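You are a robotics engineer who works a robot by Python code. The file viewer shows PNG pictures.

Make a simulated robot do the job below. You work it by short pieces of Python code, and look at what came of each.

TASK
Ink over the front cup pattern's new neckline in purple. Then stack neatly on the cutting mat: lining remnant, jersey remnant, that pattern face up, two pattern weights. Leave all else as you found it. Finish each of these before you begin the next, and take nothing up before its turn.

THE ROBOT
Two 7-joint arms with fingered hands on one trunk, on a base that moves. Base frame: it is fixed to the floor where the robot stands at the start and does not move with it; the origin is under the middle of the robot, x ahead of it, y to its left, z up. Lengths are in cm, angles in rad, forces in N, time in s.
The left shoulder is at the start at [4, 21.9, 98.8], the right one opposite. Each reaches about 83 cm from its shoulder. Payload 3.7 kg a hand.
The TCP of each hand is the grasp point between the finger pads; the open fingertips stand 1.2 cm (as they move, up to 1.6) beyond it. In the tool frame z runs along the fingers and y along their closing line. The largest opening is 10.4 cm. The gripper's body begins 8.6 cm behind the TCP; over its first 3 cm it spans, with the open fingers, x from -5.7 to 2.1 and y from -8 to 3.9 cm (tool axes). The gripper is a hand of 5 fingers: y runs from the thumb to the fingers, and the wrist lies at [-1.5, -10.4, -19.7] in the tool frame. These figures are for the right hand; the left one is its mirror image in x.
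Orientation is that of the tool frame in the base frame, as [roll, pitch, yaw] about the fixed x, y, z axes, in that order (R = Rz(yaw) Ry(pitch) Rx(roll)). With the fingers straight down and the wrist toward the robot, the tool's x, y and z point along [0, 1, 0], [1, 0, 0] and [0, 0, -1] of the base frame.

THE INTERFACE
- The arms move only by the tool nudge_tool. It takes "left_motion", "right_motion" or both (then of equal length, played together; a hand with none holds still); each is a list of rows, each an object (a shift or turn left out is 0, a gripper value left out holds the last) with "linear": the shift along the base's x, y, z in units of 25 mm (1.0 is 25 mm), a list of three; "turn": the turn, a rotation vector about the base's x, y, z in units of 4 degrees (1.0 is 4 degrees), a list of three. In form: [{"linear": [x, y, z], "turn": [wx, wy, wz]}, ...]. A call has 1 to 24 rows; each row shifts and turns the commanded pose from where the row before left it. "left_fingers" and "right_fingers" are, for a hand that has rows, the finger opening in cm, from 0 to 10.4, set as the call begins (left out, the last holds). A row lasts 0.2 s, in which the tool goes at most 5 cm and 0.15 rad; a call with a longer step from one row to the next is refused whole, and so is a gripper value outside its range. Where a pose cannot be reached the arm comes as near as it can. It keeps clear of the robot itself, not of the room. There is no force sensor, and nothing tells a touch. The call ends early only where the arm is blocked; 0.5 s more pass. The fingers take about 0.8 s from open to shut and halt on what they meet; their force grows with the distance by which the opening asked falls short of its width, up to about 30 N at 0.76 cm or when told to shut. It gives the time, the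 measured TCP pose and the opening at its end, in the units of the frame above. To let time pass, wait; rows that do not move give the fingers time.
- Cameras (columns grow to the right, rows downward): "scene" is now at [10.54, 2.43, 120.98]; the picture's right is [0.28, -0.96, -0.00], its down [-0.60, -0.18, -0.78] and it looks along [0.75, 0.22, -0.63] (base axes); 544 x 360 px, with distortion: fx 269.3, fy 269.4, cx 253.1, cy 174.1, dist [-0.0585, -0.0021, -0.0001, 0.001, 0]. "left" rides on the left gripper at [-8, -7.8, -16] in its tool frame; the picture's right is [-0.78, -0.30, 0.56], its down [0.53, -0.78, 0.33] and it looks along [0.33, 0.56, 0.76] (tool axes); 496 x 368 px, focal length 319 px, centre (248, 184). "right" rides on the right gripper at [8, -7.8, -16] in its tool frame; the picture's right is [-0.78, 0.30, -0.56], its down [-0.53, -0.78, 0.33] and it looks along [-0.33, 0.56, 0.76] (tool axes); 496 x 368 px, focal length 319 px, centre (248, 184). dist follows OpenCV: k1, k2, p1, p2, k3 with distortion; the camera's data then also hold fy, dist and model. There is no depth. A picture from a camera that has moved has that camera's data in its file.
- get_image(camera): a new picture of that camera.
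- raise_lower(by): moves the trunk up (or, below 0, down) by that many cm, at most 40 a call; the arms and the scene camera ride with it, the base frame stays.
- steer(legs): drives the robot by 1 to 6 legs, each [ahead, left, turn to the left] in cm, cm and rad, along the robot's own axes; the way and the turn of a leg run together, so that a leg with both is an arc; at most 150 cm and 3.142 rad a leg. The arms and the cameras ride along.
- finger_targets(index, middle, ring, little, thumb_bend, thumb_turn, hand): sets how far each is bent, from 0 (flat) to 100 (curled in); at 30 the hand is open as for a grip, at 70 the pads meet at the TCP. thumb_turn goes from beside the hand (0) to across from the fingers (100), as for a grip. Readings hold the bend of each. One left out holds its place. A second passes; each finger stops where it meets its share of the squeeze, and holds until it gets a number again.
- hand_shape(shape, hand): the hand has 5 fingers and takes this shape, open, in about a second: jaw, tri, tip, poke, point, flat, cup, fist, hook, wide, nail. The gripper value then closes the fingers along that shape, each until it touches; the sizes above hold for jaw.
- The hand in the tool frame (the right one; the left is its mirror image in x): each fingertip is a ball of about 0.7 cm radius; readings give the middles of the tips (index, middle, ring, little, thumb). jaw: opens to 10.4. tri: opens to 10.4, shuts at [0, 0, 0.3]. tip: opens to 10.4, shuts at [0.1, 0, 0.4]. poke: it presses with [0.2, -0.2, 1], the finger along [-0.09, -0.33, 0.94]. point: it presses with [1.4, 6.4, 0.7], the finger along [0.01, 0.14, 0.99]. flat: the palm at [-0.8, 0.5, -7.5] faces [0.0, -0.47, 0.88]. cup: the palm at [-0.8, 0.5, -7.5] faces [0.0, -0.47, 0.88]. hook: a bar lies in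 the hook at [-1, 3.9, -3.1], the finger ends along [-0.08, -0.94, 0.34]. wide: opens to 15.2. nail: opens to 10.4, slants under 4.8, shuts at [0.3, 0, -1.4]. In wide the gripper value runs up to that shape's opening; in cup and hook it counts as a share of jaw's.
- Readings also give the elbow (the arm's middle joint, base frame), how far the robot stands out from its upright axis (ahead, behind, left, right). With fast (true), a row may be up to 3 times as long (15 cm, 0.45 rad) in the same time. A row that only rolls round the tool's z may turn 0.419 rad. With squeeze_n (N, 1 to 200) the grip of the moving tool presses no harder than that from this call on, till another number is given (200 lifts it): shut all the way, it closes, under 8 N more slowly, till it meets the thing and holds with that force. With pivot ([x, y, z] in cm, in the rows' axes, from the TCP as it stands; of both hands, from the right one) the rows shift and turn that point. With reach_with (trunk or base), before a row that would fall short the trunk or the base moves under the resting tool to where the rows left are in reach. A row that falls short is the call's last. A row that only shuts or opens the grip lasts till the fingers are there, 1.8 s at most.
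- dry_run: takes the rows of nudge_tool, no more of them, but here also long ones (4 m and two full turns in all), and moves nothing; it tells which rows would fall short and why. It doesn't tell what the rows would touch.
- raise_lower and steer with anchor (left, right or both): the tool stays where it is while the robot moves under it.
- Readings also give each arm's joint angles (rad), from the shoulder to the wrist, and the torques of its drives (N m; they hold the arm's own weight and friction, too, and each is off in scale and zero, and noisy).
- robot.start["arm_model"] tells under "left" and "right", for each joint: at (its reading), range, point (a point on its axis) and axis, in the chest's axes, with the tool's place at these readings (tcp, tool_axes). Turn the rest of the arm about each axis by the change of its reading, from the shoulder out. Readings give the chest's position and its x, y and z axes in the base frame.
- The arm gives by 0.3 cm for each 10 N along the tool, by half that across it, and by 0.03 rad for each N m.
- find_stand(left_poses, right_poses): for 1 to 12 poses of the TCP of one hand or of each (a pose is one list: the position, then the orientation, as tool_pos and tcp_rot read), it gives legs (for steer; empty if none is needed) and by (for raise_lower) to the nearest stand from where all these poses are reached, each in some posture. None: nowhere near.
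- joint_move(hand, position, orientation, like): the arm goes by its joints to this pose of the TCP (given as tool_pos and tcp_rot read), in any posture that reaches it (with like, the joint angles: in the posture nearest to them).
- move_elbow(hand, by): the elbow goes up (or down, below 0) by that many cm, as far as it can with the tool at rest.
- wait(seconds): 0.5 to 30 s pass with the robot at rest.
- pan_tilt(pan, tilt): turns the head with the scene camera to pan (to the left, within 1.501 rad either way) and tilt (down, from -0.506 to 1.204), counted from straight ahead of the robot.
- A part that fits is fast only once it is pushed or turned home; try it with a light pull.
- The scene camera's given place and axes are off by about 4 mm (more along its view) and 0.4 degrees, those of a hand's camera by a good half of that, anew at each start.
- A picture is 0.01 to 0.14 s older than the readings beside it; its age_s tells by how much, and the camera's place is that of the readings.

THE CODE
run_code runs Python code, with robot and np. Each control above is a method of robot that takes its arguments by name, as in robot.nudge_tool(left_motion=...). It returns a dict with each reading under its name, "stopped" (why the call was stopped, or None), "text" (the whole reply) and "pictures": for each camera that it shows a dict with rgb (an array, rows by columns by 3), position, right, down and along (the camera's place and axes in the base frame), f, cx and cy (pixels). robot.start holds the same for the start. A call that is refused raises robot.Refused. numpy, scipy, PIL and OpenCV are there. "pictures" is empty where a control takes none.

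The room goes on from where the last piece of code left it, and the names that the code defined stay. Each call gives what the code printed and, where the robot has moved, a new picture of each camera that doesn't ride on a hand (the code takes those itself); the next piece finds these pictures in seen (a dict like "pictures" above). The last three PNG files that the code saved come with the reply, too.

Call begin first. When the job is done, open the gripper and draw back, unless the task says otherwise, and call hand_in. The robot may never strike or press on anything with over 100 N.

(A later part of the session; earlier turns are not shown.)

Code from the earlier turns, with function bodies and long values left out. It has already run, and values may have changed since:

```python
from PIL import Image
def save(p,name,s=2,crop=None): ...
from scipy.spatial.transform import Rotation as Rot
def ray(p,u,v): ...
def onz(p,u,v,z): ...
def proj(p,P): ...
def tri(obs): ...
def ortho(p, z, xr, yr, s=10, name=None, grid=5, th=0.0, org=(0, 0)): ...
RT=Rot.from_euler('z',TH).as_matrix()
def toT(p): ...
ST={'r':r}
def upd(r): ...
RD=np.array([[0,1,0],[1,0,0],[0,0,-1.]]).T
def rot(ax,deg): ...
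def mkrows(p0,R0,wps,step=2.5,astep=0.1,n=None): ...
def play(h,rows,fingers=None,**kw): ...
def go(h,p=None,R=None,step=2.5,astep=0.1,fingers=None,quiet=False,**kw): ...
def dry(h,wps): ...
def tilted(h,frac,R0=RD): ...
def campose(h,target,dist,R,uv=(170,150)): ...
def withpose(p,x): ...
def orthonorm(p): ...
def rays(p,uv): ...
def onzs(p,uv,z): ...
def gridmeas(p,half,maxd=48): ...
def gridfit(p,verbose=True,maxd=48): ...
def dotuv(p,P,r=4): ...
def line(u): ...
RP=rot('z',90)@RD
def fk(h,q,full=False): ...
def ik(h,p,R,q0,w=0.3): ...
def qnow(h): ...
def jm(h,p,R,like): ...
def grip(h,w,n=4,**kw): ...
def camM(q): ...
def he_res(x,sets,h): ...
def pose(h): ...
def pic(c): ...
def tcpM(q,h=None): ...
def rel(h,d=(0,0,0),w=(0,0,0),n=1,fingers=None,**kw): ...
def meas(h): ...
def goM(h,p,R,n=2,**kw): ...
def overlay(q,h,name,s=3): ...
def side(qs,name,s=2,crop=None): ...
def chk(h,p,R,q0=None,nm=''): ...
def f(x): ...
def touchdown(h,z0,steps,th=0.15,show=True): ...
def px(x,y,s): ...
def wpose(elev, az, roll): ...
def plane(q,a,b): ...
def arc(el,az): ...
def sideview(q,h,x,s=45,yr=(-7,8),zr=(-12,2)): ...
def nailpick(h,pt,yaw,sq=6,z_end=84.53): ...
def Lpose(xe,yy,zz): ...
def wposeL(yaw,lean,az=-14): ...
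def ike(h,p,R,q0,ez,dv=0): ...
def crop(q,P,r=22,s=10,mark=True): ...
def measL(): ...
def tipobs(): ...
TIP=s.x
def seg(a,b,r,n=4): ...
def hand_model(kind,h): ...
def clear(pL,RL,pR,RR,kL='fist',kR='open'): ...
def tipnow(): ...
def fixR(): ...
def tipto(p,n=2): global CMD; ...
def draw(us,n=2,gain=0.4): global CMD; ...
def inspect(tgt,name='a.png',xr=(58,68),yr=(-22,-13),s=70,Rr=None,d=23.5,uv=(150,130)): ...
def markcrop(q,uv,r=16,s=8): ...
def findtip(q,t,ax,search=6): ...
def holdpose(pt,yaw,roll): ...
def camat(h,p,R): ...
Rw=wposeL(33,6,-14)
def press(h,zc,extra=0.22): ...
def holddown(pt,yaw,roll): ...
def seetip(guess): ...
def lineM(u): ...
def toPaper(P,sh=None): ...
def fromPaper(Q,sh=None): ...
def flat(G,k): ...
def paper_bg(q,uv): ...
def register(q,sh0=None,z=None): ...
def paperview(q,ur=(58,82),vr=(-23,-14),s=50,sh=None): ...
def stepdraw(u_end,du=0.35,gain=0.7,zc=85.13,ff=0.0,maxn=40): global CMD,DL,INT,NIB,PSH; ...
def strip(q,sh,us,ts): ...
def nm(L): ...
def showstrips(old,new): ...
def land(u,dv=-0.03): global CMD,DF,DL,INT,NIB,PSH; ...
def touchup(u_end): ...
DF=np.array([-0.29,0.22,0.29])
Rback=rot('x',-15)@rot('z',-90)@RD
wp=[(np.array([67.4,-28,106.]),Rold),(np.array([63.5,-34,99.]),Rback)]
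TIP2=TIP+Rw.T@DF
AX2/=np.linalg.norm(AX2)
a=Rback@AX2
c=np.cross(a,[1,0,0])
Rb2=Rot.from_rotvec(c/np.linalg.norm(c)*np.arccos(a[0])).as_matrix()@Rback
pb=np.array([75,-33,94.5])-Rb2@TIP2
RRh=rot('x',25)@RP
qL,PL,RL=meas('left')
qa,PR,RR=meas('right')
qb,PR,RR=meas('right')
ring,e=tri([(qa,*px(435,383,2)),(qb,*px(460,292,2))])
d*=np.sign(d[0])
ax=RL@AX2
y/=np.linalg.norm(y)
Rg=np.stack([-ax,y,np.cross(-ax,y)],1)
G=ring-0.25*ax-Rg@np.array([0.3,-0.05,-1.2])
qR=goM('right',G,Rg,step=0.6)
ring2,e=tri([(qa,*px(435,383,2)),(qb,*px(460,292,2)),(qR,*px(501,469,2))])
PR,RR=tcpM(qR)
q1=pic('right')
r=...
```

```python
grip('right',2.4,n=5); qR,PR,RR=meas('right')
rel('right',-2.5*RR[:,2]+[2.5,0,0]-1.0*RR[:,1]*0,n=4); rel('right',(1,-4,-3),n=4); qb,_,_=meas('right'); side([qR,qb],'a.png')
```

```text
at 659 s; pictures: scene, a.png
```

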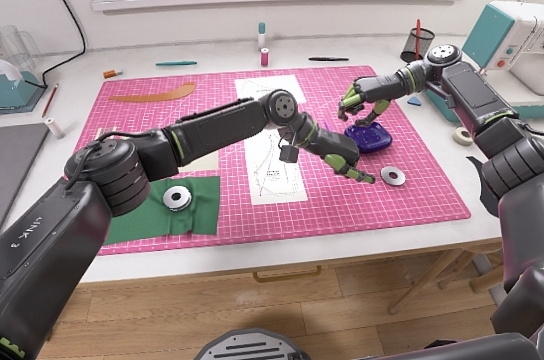

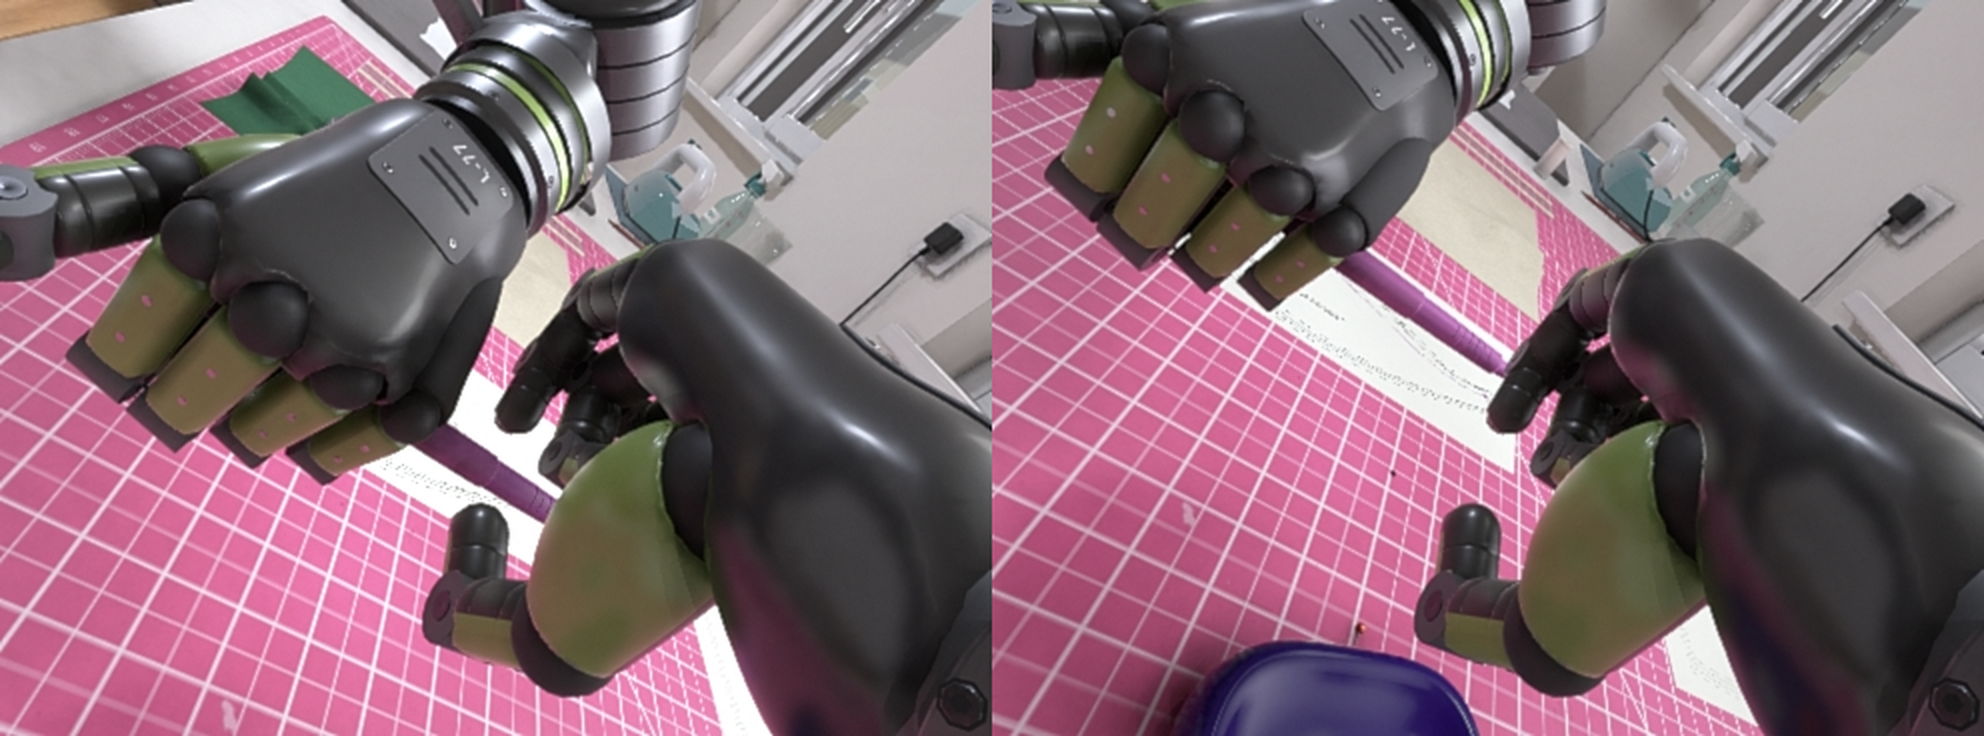

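```python
ring3,e=tri([(qR,*px(493,474,2)),(qb,*px(1416-992,301,2))]); print(ring3,ring2,e,RR.T@(ring3-PR))
G=ring3-0.4*ax-Rg@np.array([0.3,-0.05,-1.5])
go('right',G-3.0*Rg[:,2]+1.0*ax,Rg,step=1.0)
goM('right',G-1.5*Rg[:,2]+0.2*ax,Rg,step=0.8)
qR=goM('right',G,Rg,step=0.5)
r=grip('right',0,n=8,squeeze_n=6); print(r['right_grip_width'],r['right_fingertips'])
side([qR,pic('right')],'a.png')
```

```text
[ 69.497 -34.047  94.542] [ 69.745 -33.626  94.443] [0.011, 0.011] [ 0.281 -0.241 -1.355]
right at [ 70.411 -34.558  95.98 ] err [0.011 0.077 0.059] ang 0.35 w 2.39
M [ 69.618 -33.986  94.462] err [ 0.021  0.015 -0.1  ] rot [ 0.163  0.373 -0.013]
M [ 69.418 -33.435  93.117] err [ 0.023 -0.067 -0.086] rot [ 0.199 -0.001 -0.5  ]
0.0 [[0.33, 0.45, -1.55], [-0.78, -0.3, -5.87], [-2.47, -0.51, -6.44], [-3.75, -0.59, -7.01], [0.29, -0.57, -1.63]]
at 669 s; pictures: scene, a.png
```

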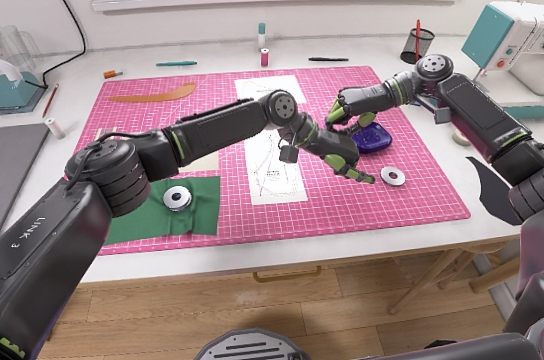

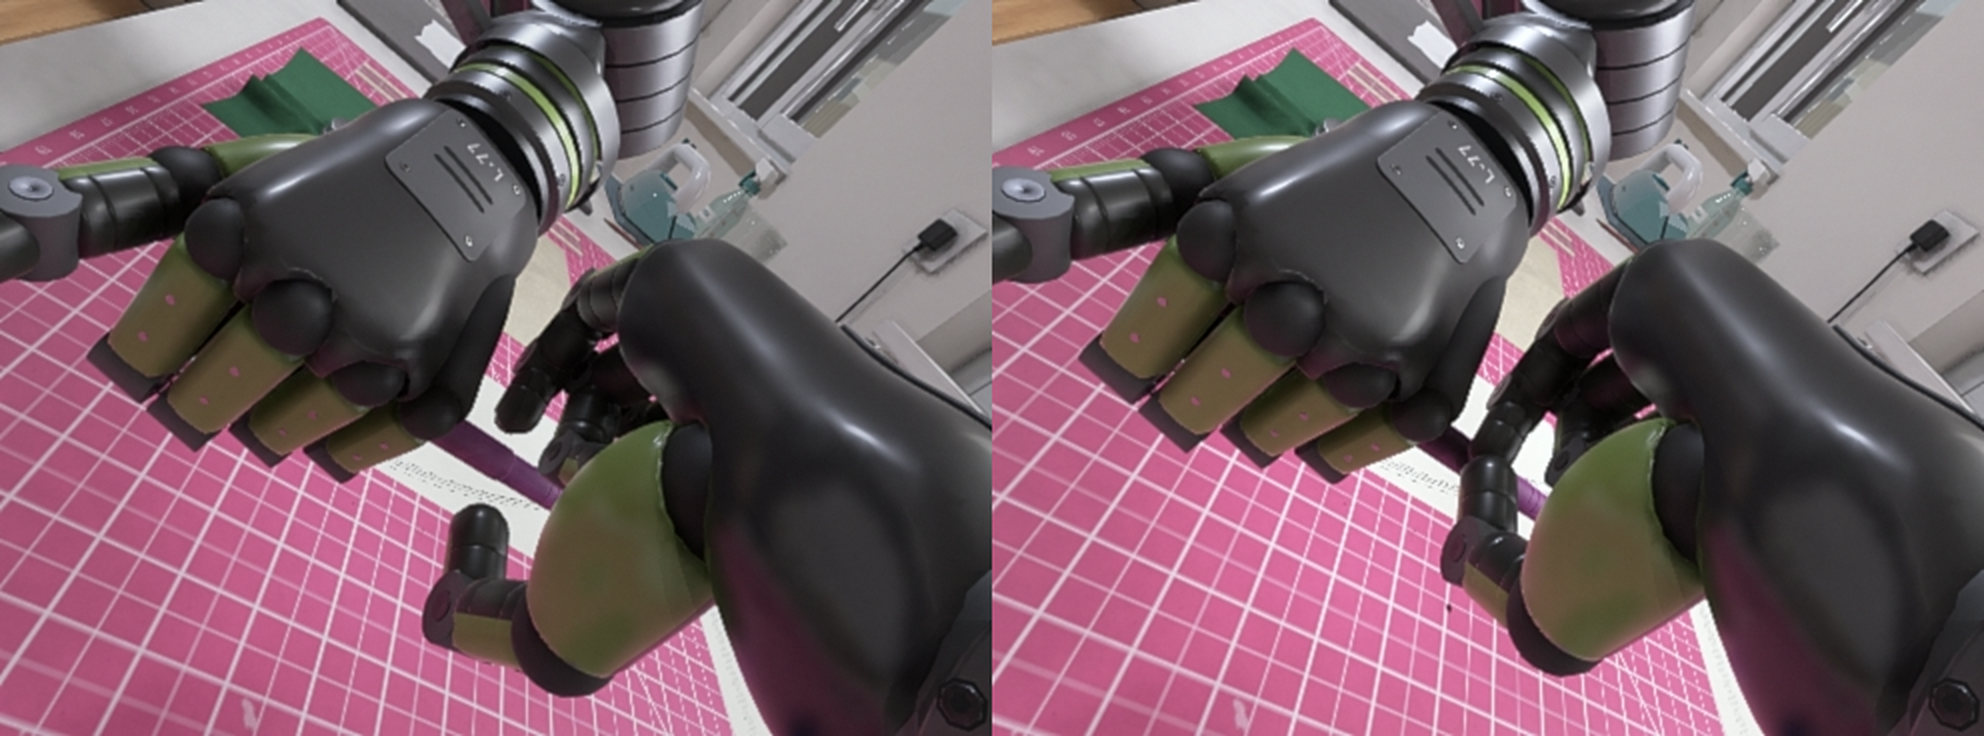

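```python
grip('right',2.4,n=5); qR,PR,RR=meas('right'); qL,PL,RL=meas('left')
print('model ring in R',RR.T@(PL+RL@(TIP2-5.45*AX2)-PR))
rel('right',-3*RR[:,2]+[1.5,0,0],n=4); rel('right',(1,-4,-1),n=4)
upd(robot.pan_tilt(pan=-0.45,tilt=0.75)); upd(robot.wait(seconds=1))
qb,_,_=meas('right'); qL,PL,RL=meas('left'); sc=gridfit(pic('scene'),maxd=75)
tm=PL+RL@TIP2
a=crop(sc,tm-3*ax,r=25,s=14); b=crop(qb,tm-4*ax,r=70,s=5); print(a[1],b[1],proj(sc,tm),proj(qb,tm))
Image.fromarray(np.hstack([a[0],b[0]])).save('a.png')
```

```text
model ring in R [-0.355  0.726 -1.024]
n 192 inl 192 med 0.0039 dp [0.189 0.515 0.284] dr deg [ 0.061  0.493 -0.264]
[221.911 137.056] [160.908 116.202] [241.725 154.827] [271.269 213.291]
at 675 s; pictures: scene, a.png
```

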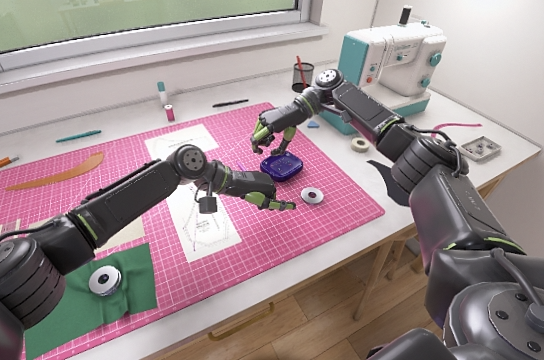

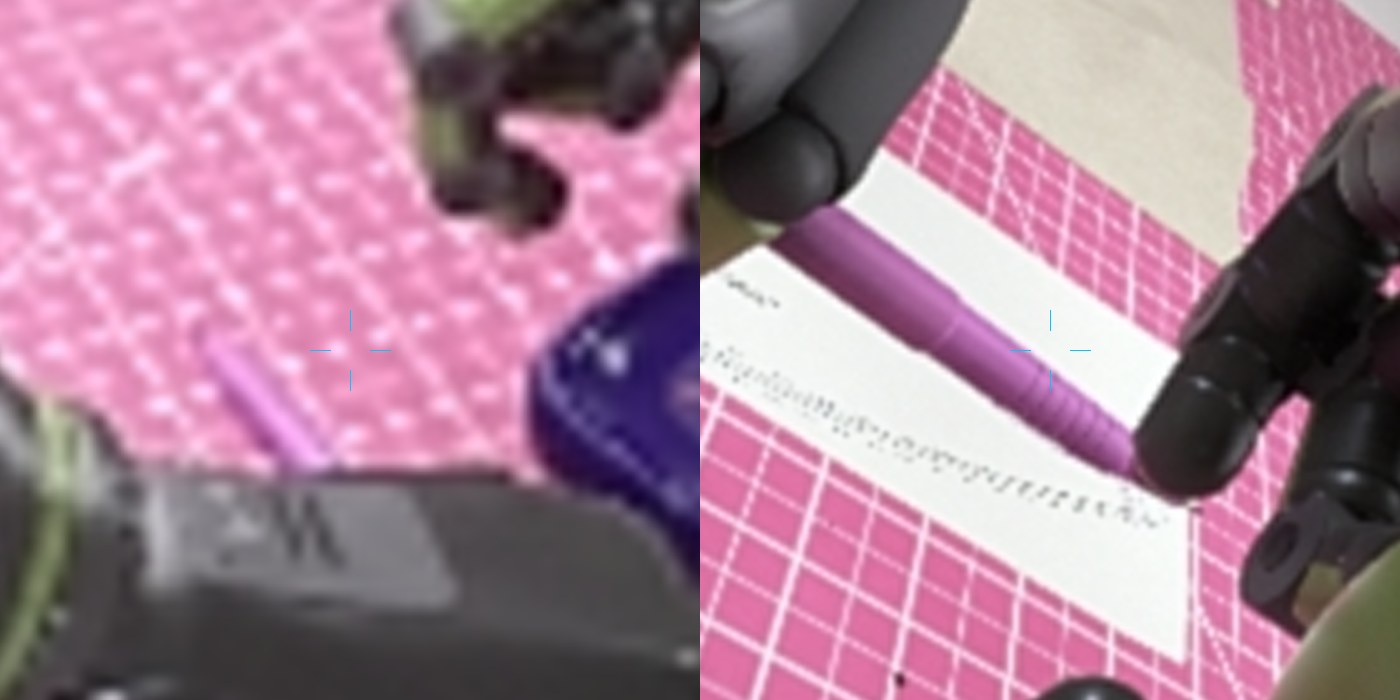

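```python
tsc=a[1]+np.array([185,312])/14; tb=b[1]+np.array([502,510])/5
for s_ in (sc,sc['raw']):
    t,e=tri([(s_,*tsc),(qb,*tb)]); 
    d=np.cross(plane(s_,tsc,a[1]+np.array([312,468])/14),plane(qb,tb,b[1]+np.array([110,240])/5)); d/=np.linalg.norm(d); d*=np.sign(d[0]); print(t,e,d,RL.T@(t-PL),RL.T@d)
```

```text
[ 75.914 -31.744  92.688] [0.201, 0.201] [ 0.998  0.045 -0.054] [14.051 -2.854 -8.333] [ 0.97  -0.191 -0.152]
[ 75.85  -32.003  92.96 ] [0.332, 0.332] [ 0.998  0.045 -0.054] [13.994 -2.524 -8.518] [ 0.97  -0.192 -0.152]
at 675 s; pictures: none, as the robot has not moved
```

```python
upd(robot.pan_tilt(pan=-0.15,tilt=0.85))
upd(robot.hand_shape(shape='tri',hand='right')); grip('right',3.0,n=5,squeeze_n=200)
def inL(q,PL,RL):
    o=dict(q); o['position']=RL.T@(q['position']-PL)
    for k in ['right','down','along']: o[k]=RL.T@q[k]
    return o
V=[inL(qb,PL,RL)]
r=go('right',(75,-36,101),rot('z',-15)@rot('x',-2)@RP); upd(robot.wait(seconds=0.5)); print(r['right_joint angles'])
qc,_,_=meas('right'); qL,PL,RL=meas('left'); V.append(inL(qc,PL,RL)); save(qc,'a.png',3)
```

```text
right at [ 75.056 -36.163 100.95 ] err [ 0.056 -0.163 -0.05 ] ang 0.43 w 2.97
[1.527, 0.768, -1.225, 1.105, 1.901, -1.491, -0.955]
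at 682 s; pictures: scene, a.png
```

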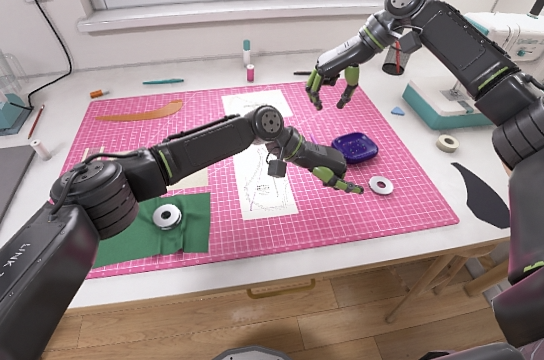

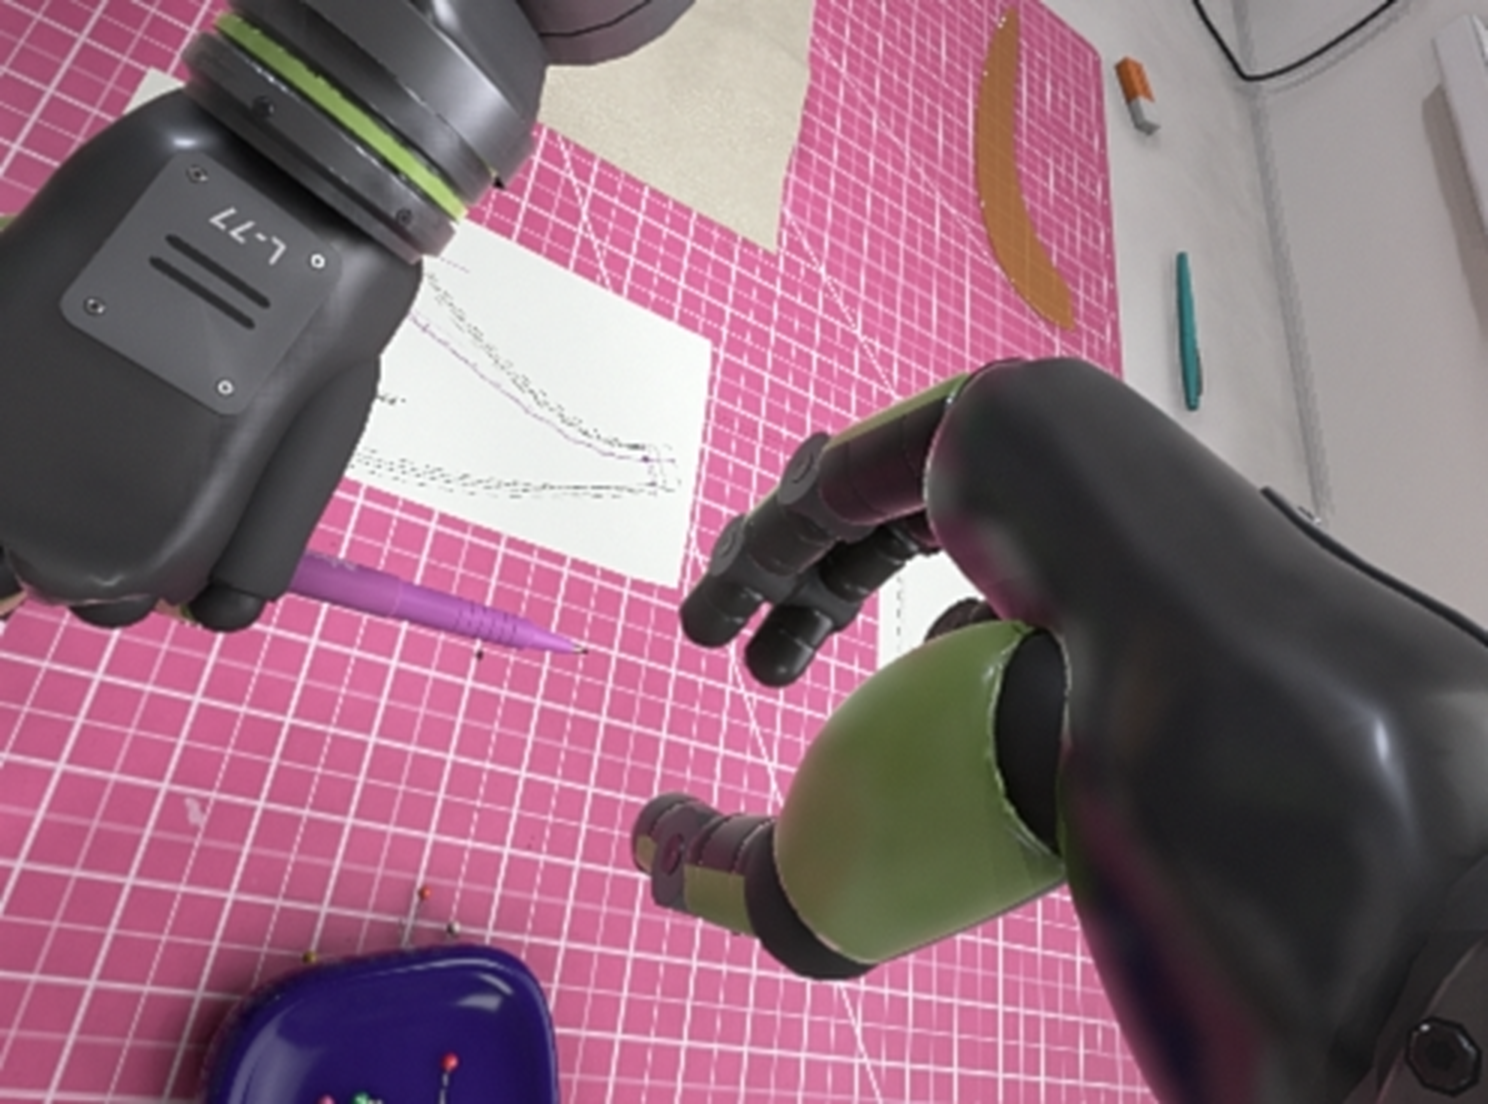

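```python
tL,e=tri([(V[0],*tb),(V[1],*px(589,652,3))]); rL,e2=tri([(V[0],*(b[1]+np.array([240,322])/5)),(V[1],*px(397,600,3))]); print(tL,e,rL,e2,np.linalg.norm(tL-rL))
ring=PL+RL@rL; ax=RL@(tL-rL); ax/=np.linalg.norm(ax); print(ring,ax)
y=RRh[:,1]-ax*(ax@RRh[:,1]); y/=np.linalg.norm(y); Rg=np.stack([-ax,y,np.cross(-ax,y)],1)
G=ring+0.0*ax-Rg@np.array([0,0,0.15])
go('right',G-4*Rg[:,2]+1.0*ax,Rg,step=1.0)
goM('right',G-2*Rg[:,2]+0.3*ax,Rg,step=0.8)
qL,PL,RL=meas('left'); G=PL+RL@rL-Rg@np.array([0,0,0.15])
qR=goM('right',G,Rg,step=0.5); overlay(qR,'right','a.png',2)
```

```text
[13.468 -1.549 -8.463] [0.032, 0.032] [ 8.197 -0.439 -7.751] [0.075, 0.075] 5.4331037884797215
[ 69.79  -33.125  93.672] [ 0.996  0.052 -0.077]
right at [ 71.224 -34.842  97.53 ] err [ 0.055 -0.022  0.191] ang 0.4 w 2.97
M [ 70.156 -34.015  95.38 ] err [-0.131 -0.001 -0.209] rot [-0.036  0.201  0.069]
M [ 69.924 -33.135  93.863] err [0.12  0.059 0.112] rot [-0.002  0.216  0.069]
at 686 s; pictures: scene, a.png
```

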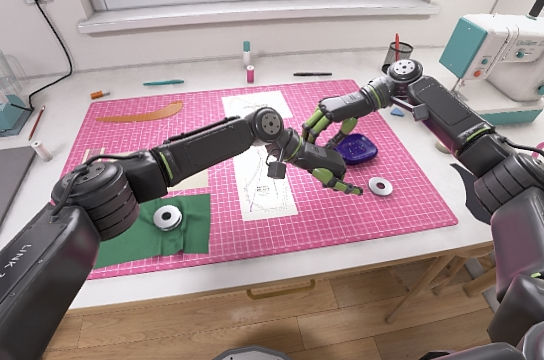

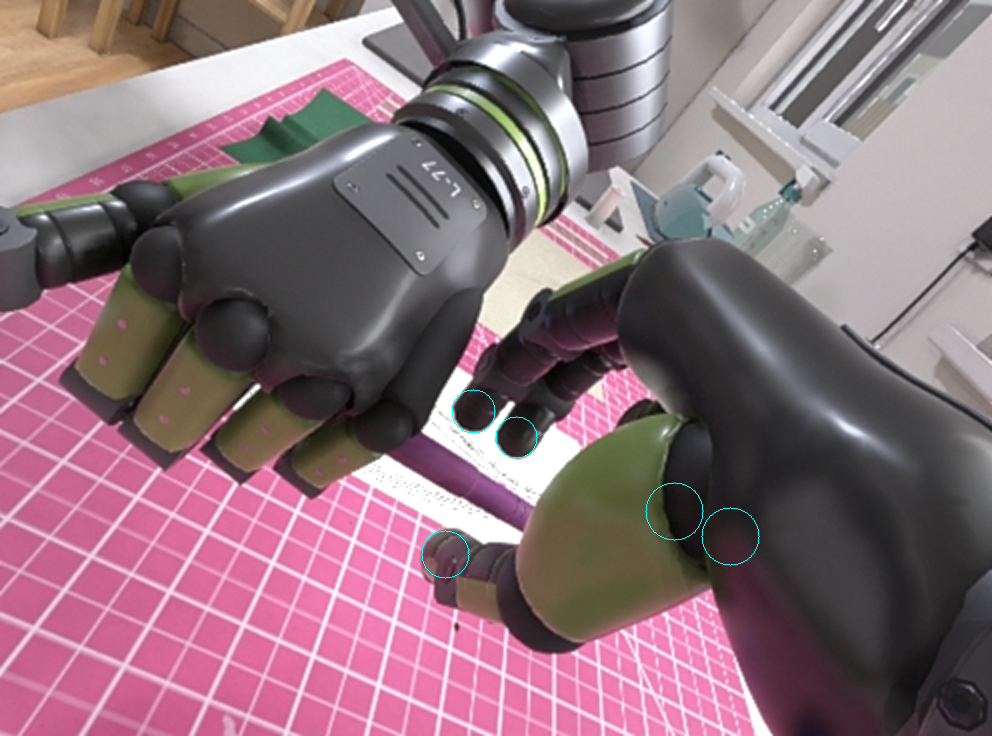

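```python
rel('right',(-0.1,-0.03,-0.1))
r=grip('right',0,n=6,squeeze_n=10); ft=np.array(r['right_fingertips']); sep=ft[:2,1].mean()-ft[4,1]; print(r['right_grip_width'],ft[[0,1,4]],sep)
q1=pic('right')
if sep>1.55:
    r=grip('left',10.4,n=6); print(r['left_fingertips'],r['right_grip_width'])
    PL,RL=pose('left'); rel('left',RL@np.array([0,0.4,-0.6]),n=1)
    rel('left',-10.5*ax,n=5); q2=pic('right'); print(ST['r']['right_fingertips'])
    side([q1,q2],'a.png')
else: save(q1,'a.png',2)
```

```text
0.66 [[ 0.83  0.97  0.44]
 [-0.86  0.98  0.45]
 [-0.03 -1.1   0.28]] 2.075
[[-0.79, 3.27, -1.68], [1.15, 3.73, -0.97], [2.82, 3.08, -1.46], [4.7, 2.08, -3.02], [-4.91, 4.8, -4.15]] 0.66
[[0.83, 0.97, 0.44], [-0.88, 0.92, 0.27], [-2.51, -0.38, -6.56], [-3.68, -0.46, -7.14], [-0.03, -1.1, 0.28]]
at 693 s; pictures: scene, a.png
```

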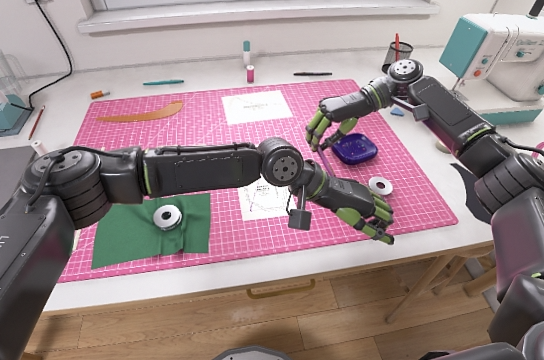

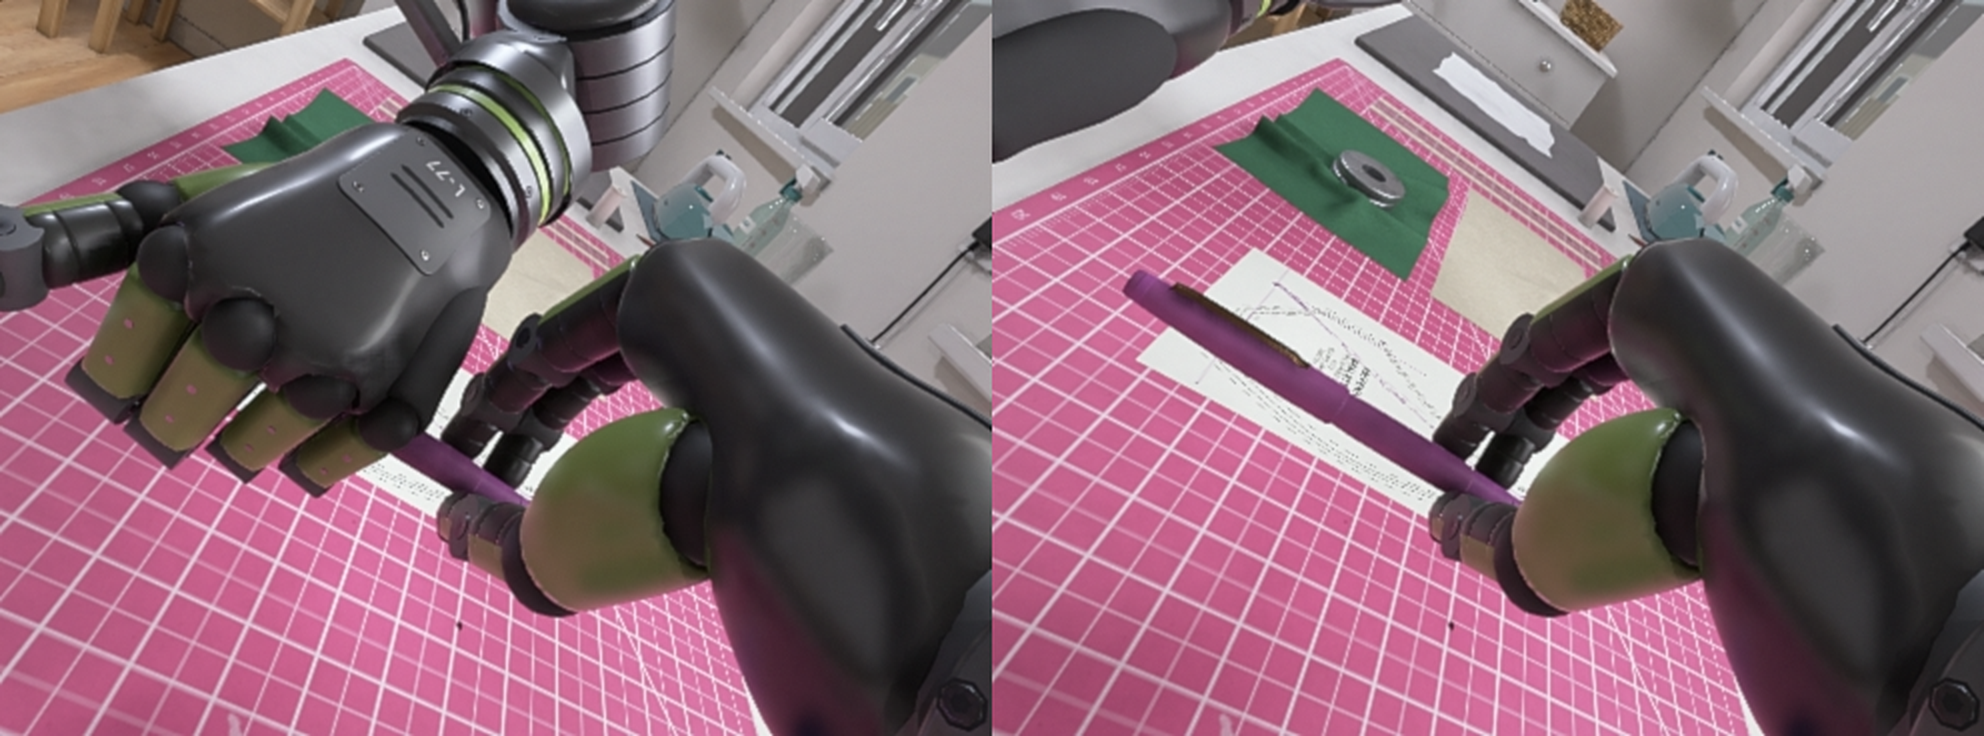

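```python
go('right',(73,-35.2,88.2),RP,step=1.2,astep=0.1)
q=goM('right',(73,-35.3,86.55),RP,step=0.6)
grip('right',2.0,n=5)
rel('right',(0,0,6),n=5)
go('left',(58,-5,100),rot('z',-60)@RD)
go('right',(70,-38,95),RP)
q,P,R=meas('right'); ortho(q,85.85,(59,83),(-44,-26),35,'a.png',grid=1);
```

```text
right at [ 73.106 -35.143  88.18 ] err [ 0.106  0.057 -0.02 ] ang 0.41 w 0.64
M [ 72.932 -35.4    86.589] err [-0.068 -0.1    0.039] rot [ 0.043 -0.204 -0.187]
left at [58.073 -5.016 99.97 ] err [ 0.073 -0.016 -0.03 ] ang 0.32 w 4.01
right at [ 69.842 -37.967  94.86 ] err [-0.158  0.033 -0.14 ] ang 0.43 w 1.91
at 703 s; pictures: scene, a.png
```

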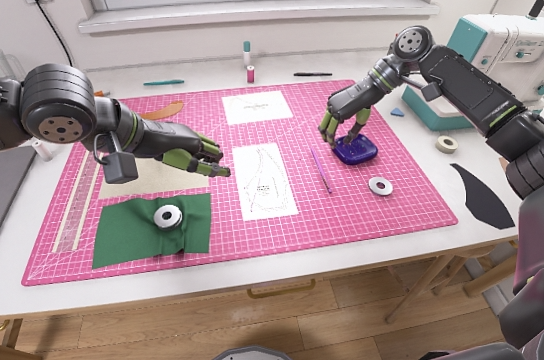

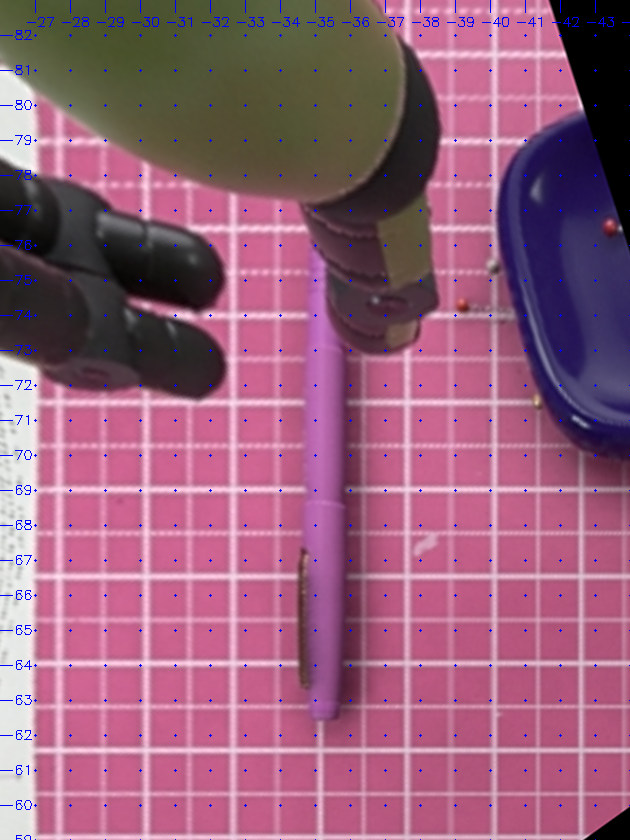

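```python
go('right',(62,-32,102),RD)
upd(robot.hand_shape(shape='jaw',hand='right')); grip('right',4,n=4,squeeze_n=200)
upd(robot.hand_shape(shape='jaw',hand='left')); grip('left',4,n=4,squeeze_n=200)
go('left',(60,10,102),RD)
upd(robot.steer(legs=[[0,12,0]])); upd(robot.pan_tilt(pan=0,tilt=0.9)); print(RT.T@np.array(ST['r']['chest position']))
CV=[]
R4=tilted('right',0.5)
for tgt,d in [((77,6,85.3),30),((60,5,85.3),30)]:
    p=campose('right',tgt,d,R4,(160,150)); go('right',p,R4); upd(robot.wait(seconds=0.5)); CV.append(gridfit(pic('right')))
side(CV,'a.png')
Image.fromarray(np.vstack([ortho(CV[0],85.4,(67,88),(-10,24),30,grid=2),ortho(CV[1],85.4,(50,70),(-10,24),30,grid=2)])).save('b.png')
```

```text
right at [ 62.159 -31.96  102.11 ] err [0.159 0.04  0.11 ] ang 0.29 w 1.91
left at [ 60.023  10.191 102.   ] err [ 0.023  0.191 -0.   ] ang 0.47 w 3.99
[ 17.964   1.903 114.82 ]
right at [71.596 -2.153 95.33 ] err [-0.075 -0.138 -0.153] ang 0.17 w 4.01
n 244 inl 244 med 0.0016 dp [-0.031  0.073  0.07 ] dr deg [ 0.061 -0.116 -0.121]
right at [54.841 -2.977 95.56 ] err [0.17  0.038 0.077] ang 0.32 w 4.01
n 112 inl 112 med 0.0023 dp [-0.111 -0.114  0.076] dr deg [ 0.166 -0.091 -0.066]
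at 724 s; pictures: scene, a.png, b.png
```

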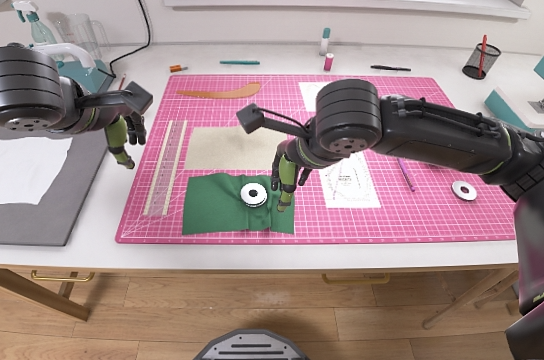

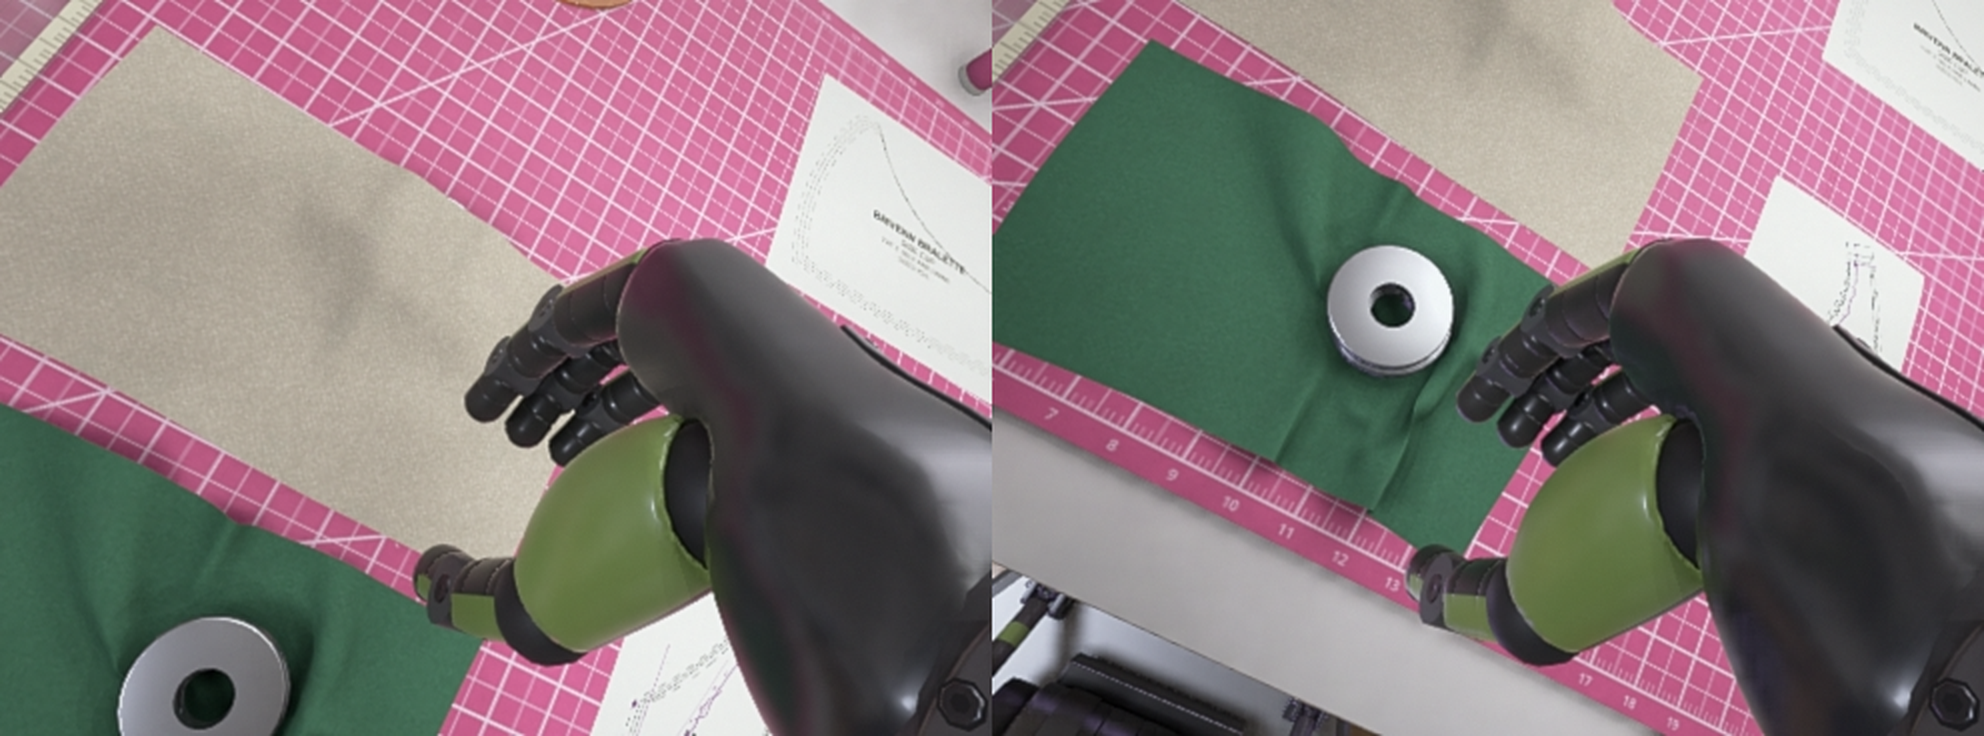

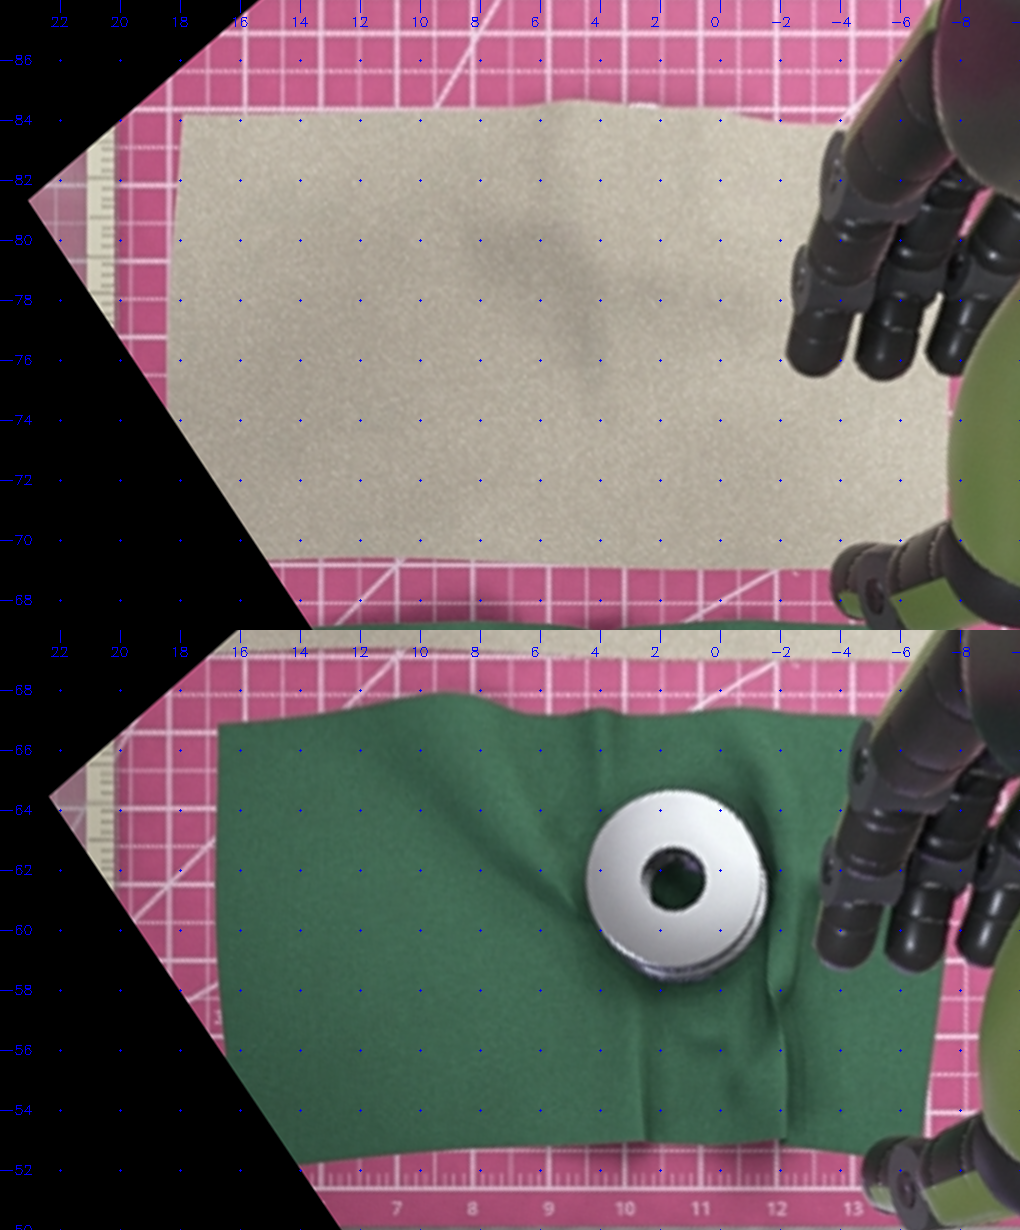

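```python
go('right',(60,-20,100),RD)
p=campose('left',(61,2,86),25,rot('z',-60)@RD,(360,150)); p[2]=max(p[2],90); go('left',p,rot('z',-60)@RD); upd(robot.wait(seconds=0.5))
qL=gridfit(pic('left'))
ims=[ortho(q,z,(57,66),(-3,6),50,grid=1) for z in (86.7,87.1) for q in (CV[1],qL)]
Image.fromarray(np.hstack(ims)).save('a.png'); save(qL,'b.png',2)
```

```text
right at [ 59.778 -20.145 100.28 ] err [-0.222 -0.145  0.28 ] ang 0.51 w 4.01
left at [65.323  9.977 92.03 ] err [-0.117 -0.059  0.302] ang 0.27 w 3.99
n 143 inl 143 med 0.0024 dp [-0.062 -0.002 -0.103] dr deg [-0.025 -0.016  0.104]
at 730 s; pictures: scene, a.png, b.png
```

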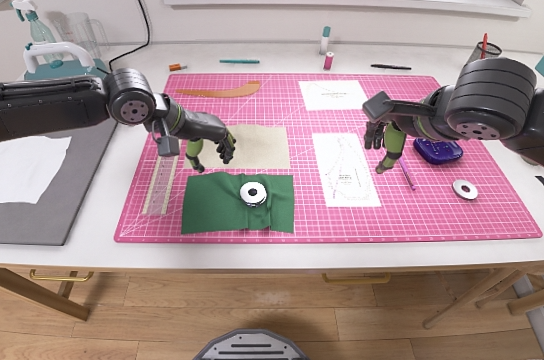

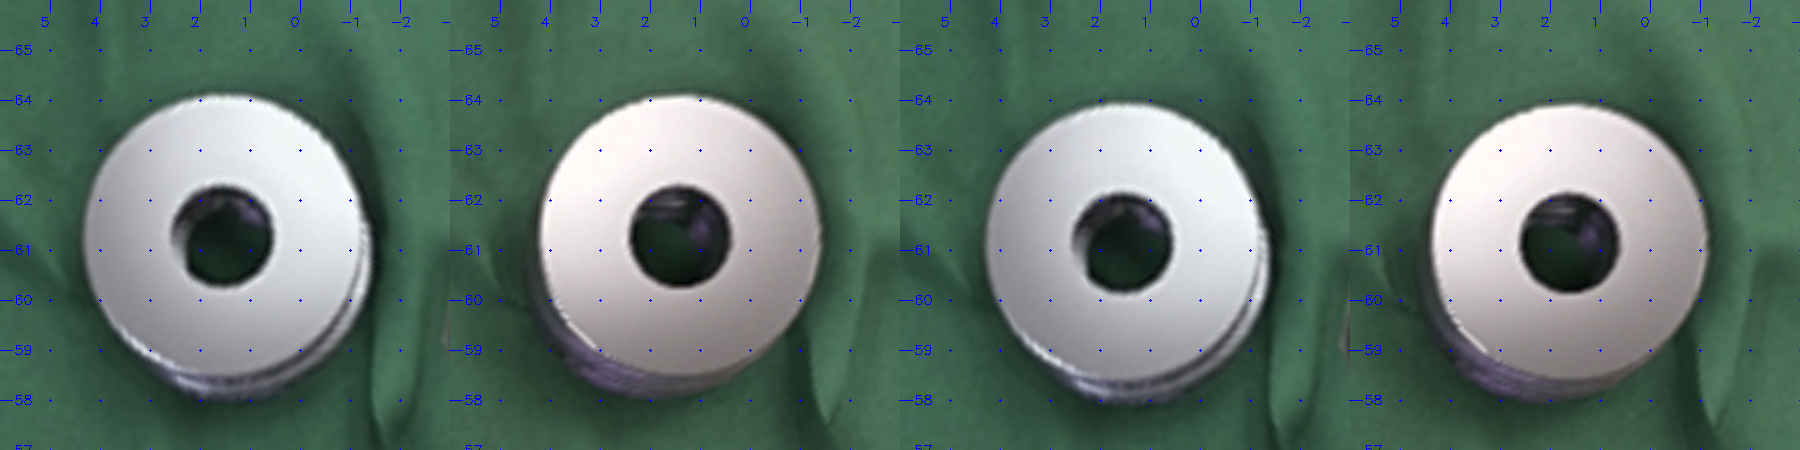

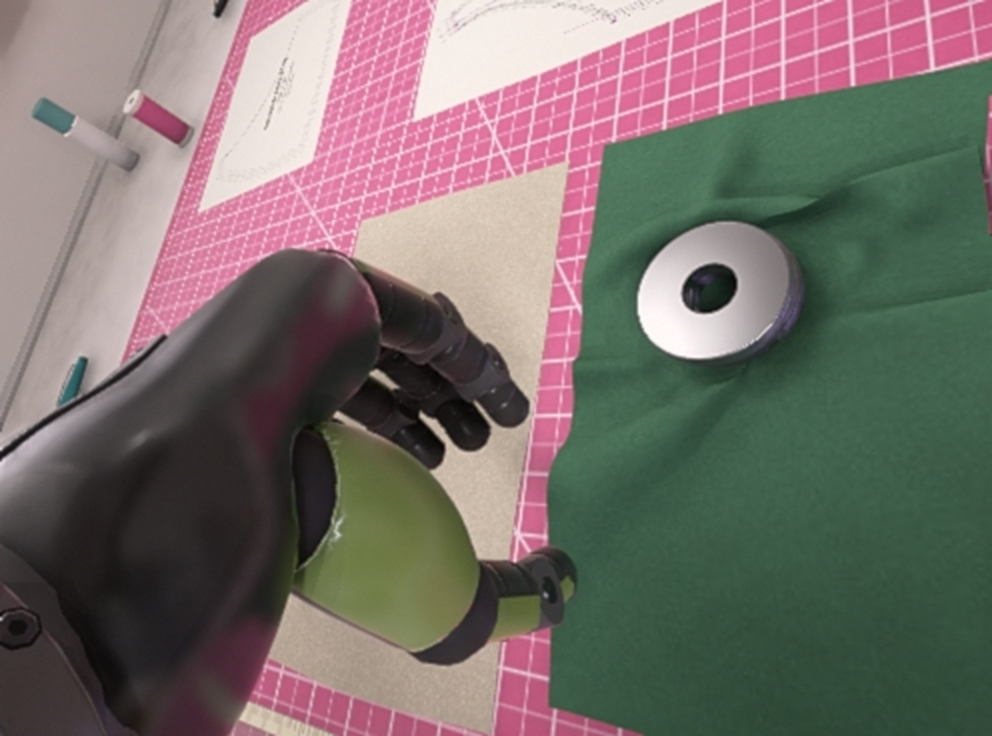

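```python
print(pose('left'),pose('right'))
q=pic('scene'); save(q,'s.png',2)
```

```text
(array([65.339,  9.993, 92.   ]), array([[ 0.865,  0.502,  0.004],
       [ 0.502, -0.865, -0.002],
       [ 0.002,  0.004, -1.   ]])) (array([ 59.798, -20.183, 100.27 ]), array([[ 0.009,  1.   ,  0.001],
       [ 1.   , -0.009,  0.003],
       [ 0.003,  0.001, -1.   ]]))
at 730 s; pictures: s.png
```

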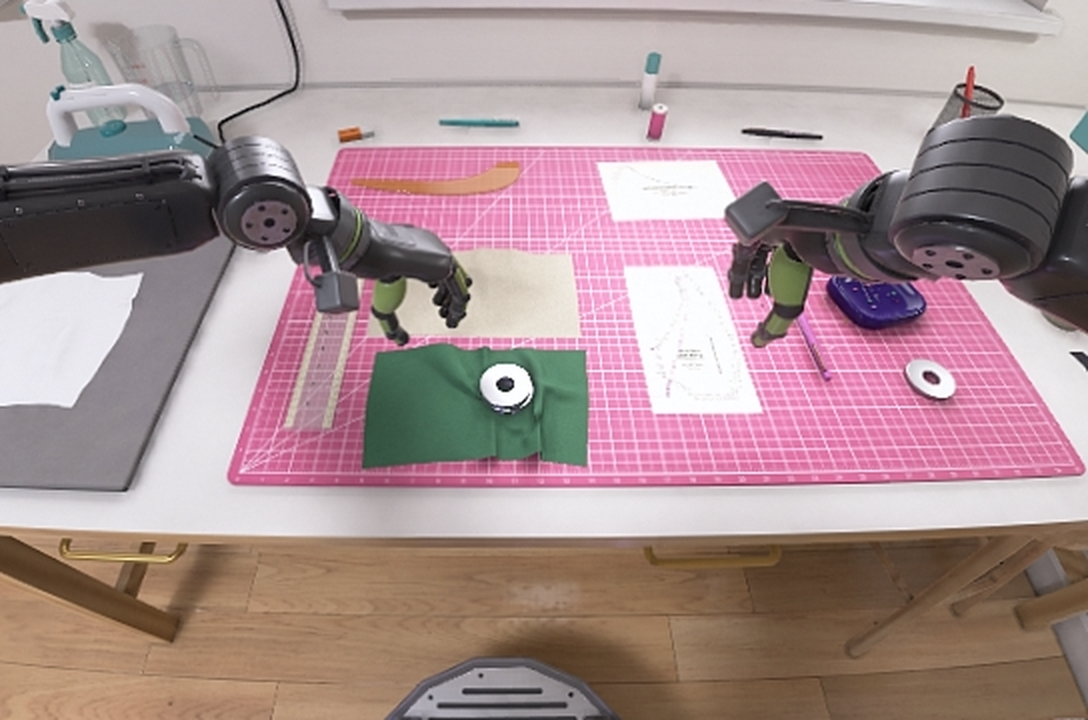

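```python
upd(robot.pan_tilt(pan=0.7,tilt=0.8)); q=pic('scene'); save(q,'a.png',2.5)
upd(robot.pan_tilt(pan=0.0,tilt=0.9))
qL=pic('left'); qR=pic('right'); side([qL,qR],'b.png',1.8)
print(ST['r']['text'])
```

```text
t: 732.7
left_tool_pos: [59.69, 27.99, 92.03]
left_tcp_rot: [3.138, -0.001, 0.819]
left_grip_width: 3.99
left_shape: jaw
left_bend: [55.0, 55.0, 54.0, 55.0, 54.0, 100.0]
left_fingertips: [[-0.58, 2.76, 0.33], [1.16, 2.71, 0.37], [2.71, 2.74, 0.09], [4.17, 2.92, -1.15], [-0.02, -2.79, 0.22]]
left_joint angles: [1.714, 0.75, -1.862, 1.871, 1.562, -0.705, 0.082]
left_joint torques: [14.86, -0.2, 7.42, -0.33, -0.03, 0.63, -0.04]
left_elbow: [31.65, 55.36, 117.81]
right_tool_pos: [63.0, -2.51, 100.29]
right_tcp_rot: [3.141, -0.003, 1.852]
right_grip_width: 4.01
right_shape: jaw
right_bend: [54.0, 55.0, 55.0, 54.0, 55.0, 100.0]
right_fingertips: [[0.66, 2.76, 0.47], [-1.07, 2.67, 0.42], [-2.71, 2.72, 0.05], [-4.3, 2.92, -1.2], [-0.04, -2.78, 0.3]]
right_joint angles: [1.407, 1.131, -1.171, 2.34, 1.096, -1.548, 1.155]
right_joint torques: [7.5, 2.3, 5.36, -1.55, -1.05, -0.01, 0.1]
right_elbow: [49.45, -35.04, 113.11]
trunk travel left (down, up): [-38.5, 8.6]
robot x, y, heading: [16.19, 7.1, 0.294]
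stands out: [54.3, 35.2, 49.2, 56.7]
chest position: [16.77, 7.01, 114.97]
chest axes: [[0.9573, 0.2892, -0.0019], [-0.2892, 0.9573, 0.0005], [0.0019, 0.0001, 1.0]]
head pan, tilt: [0.0, 0.902]
at 733 s; pictures: scene, a.png, b.png
```

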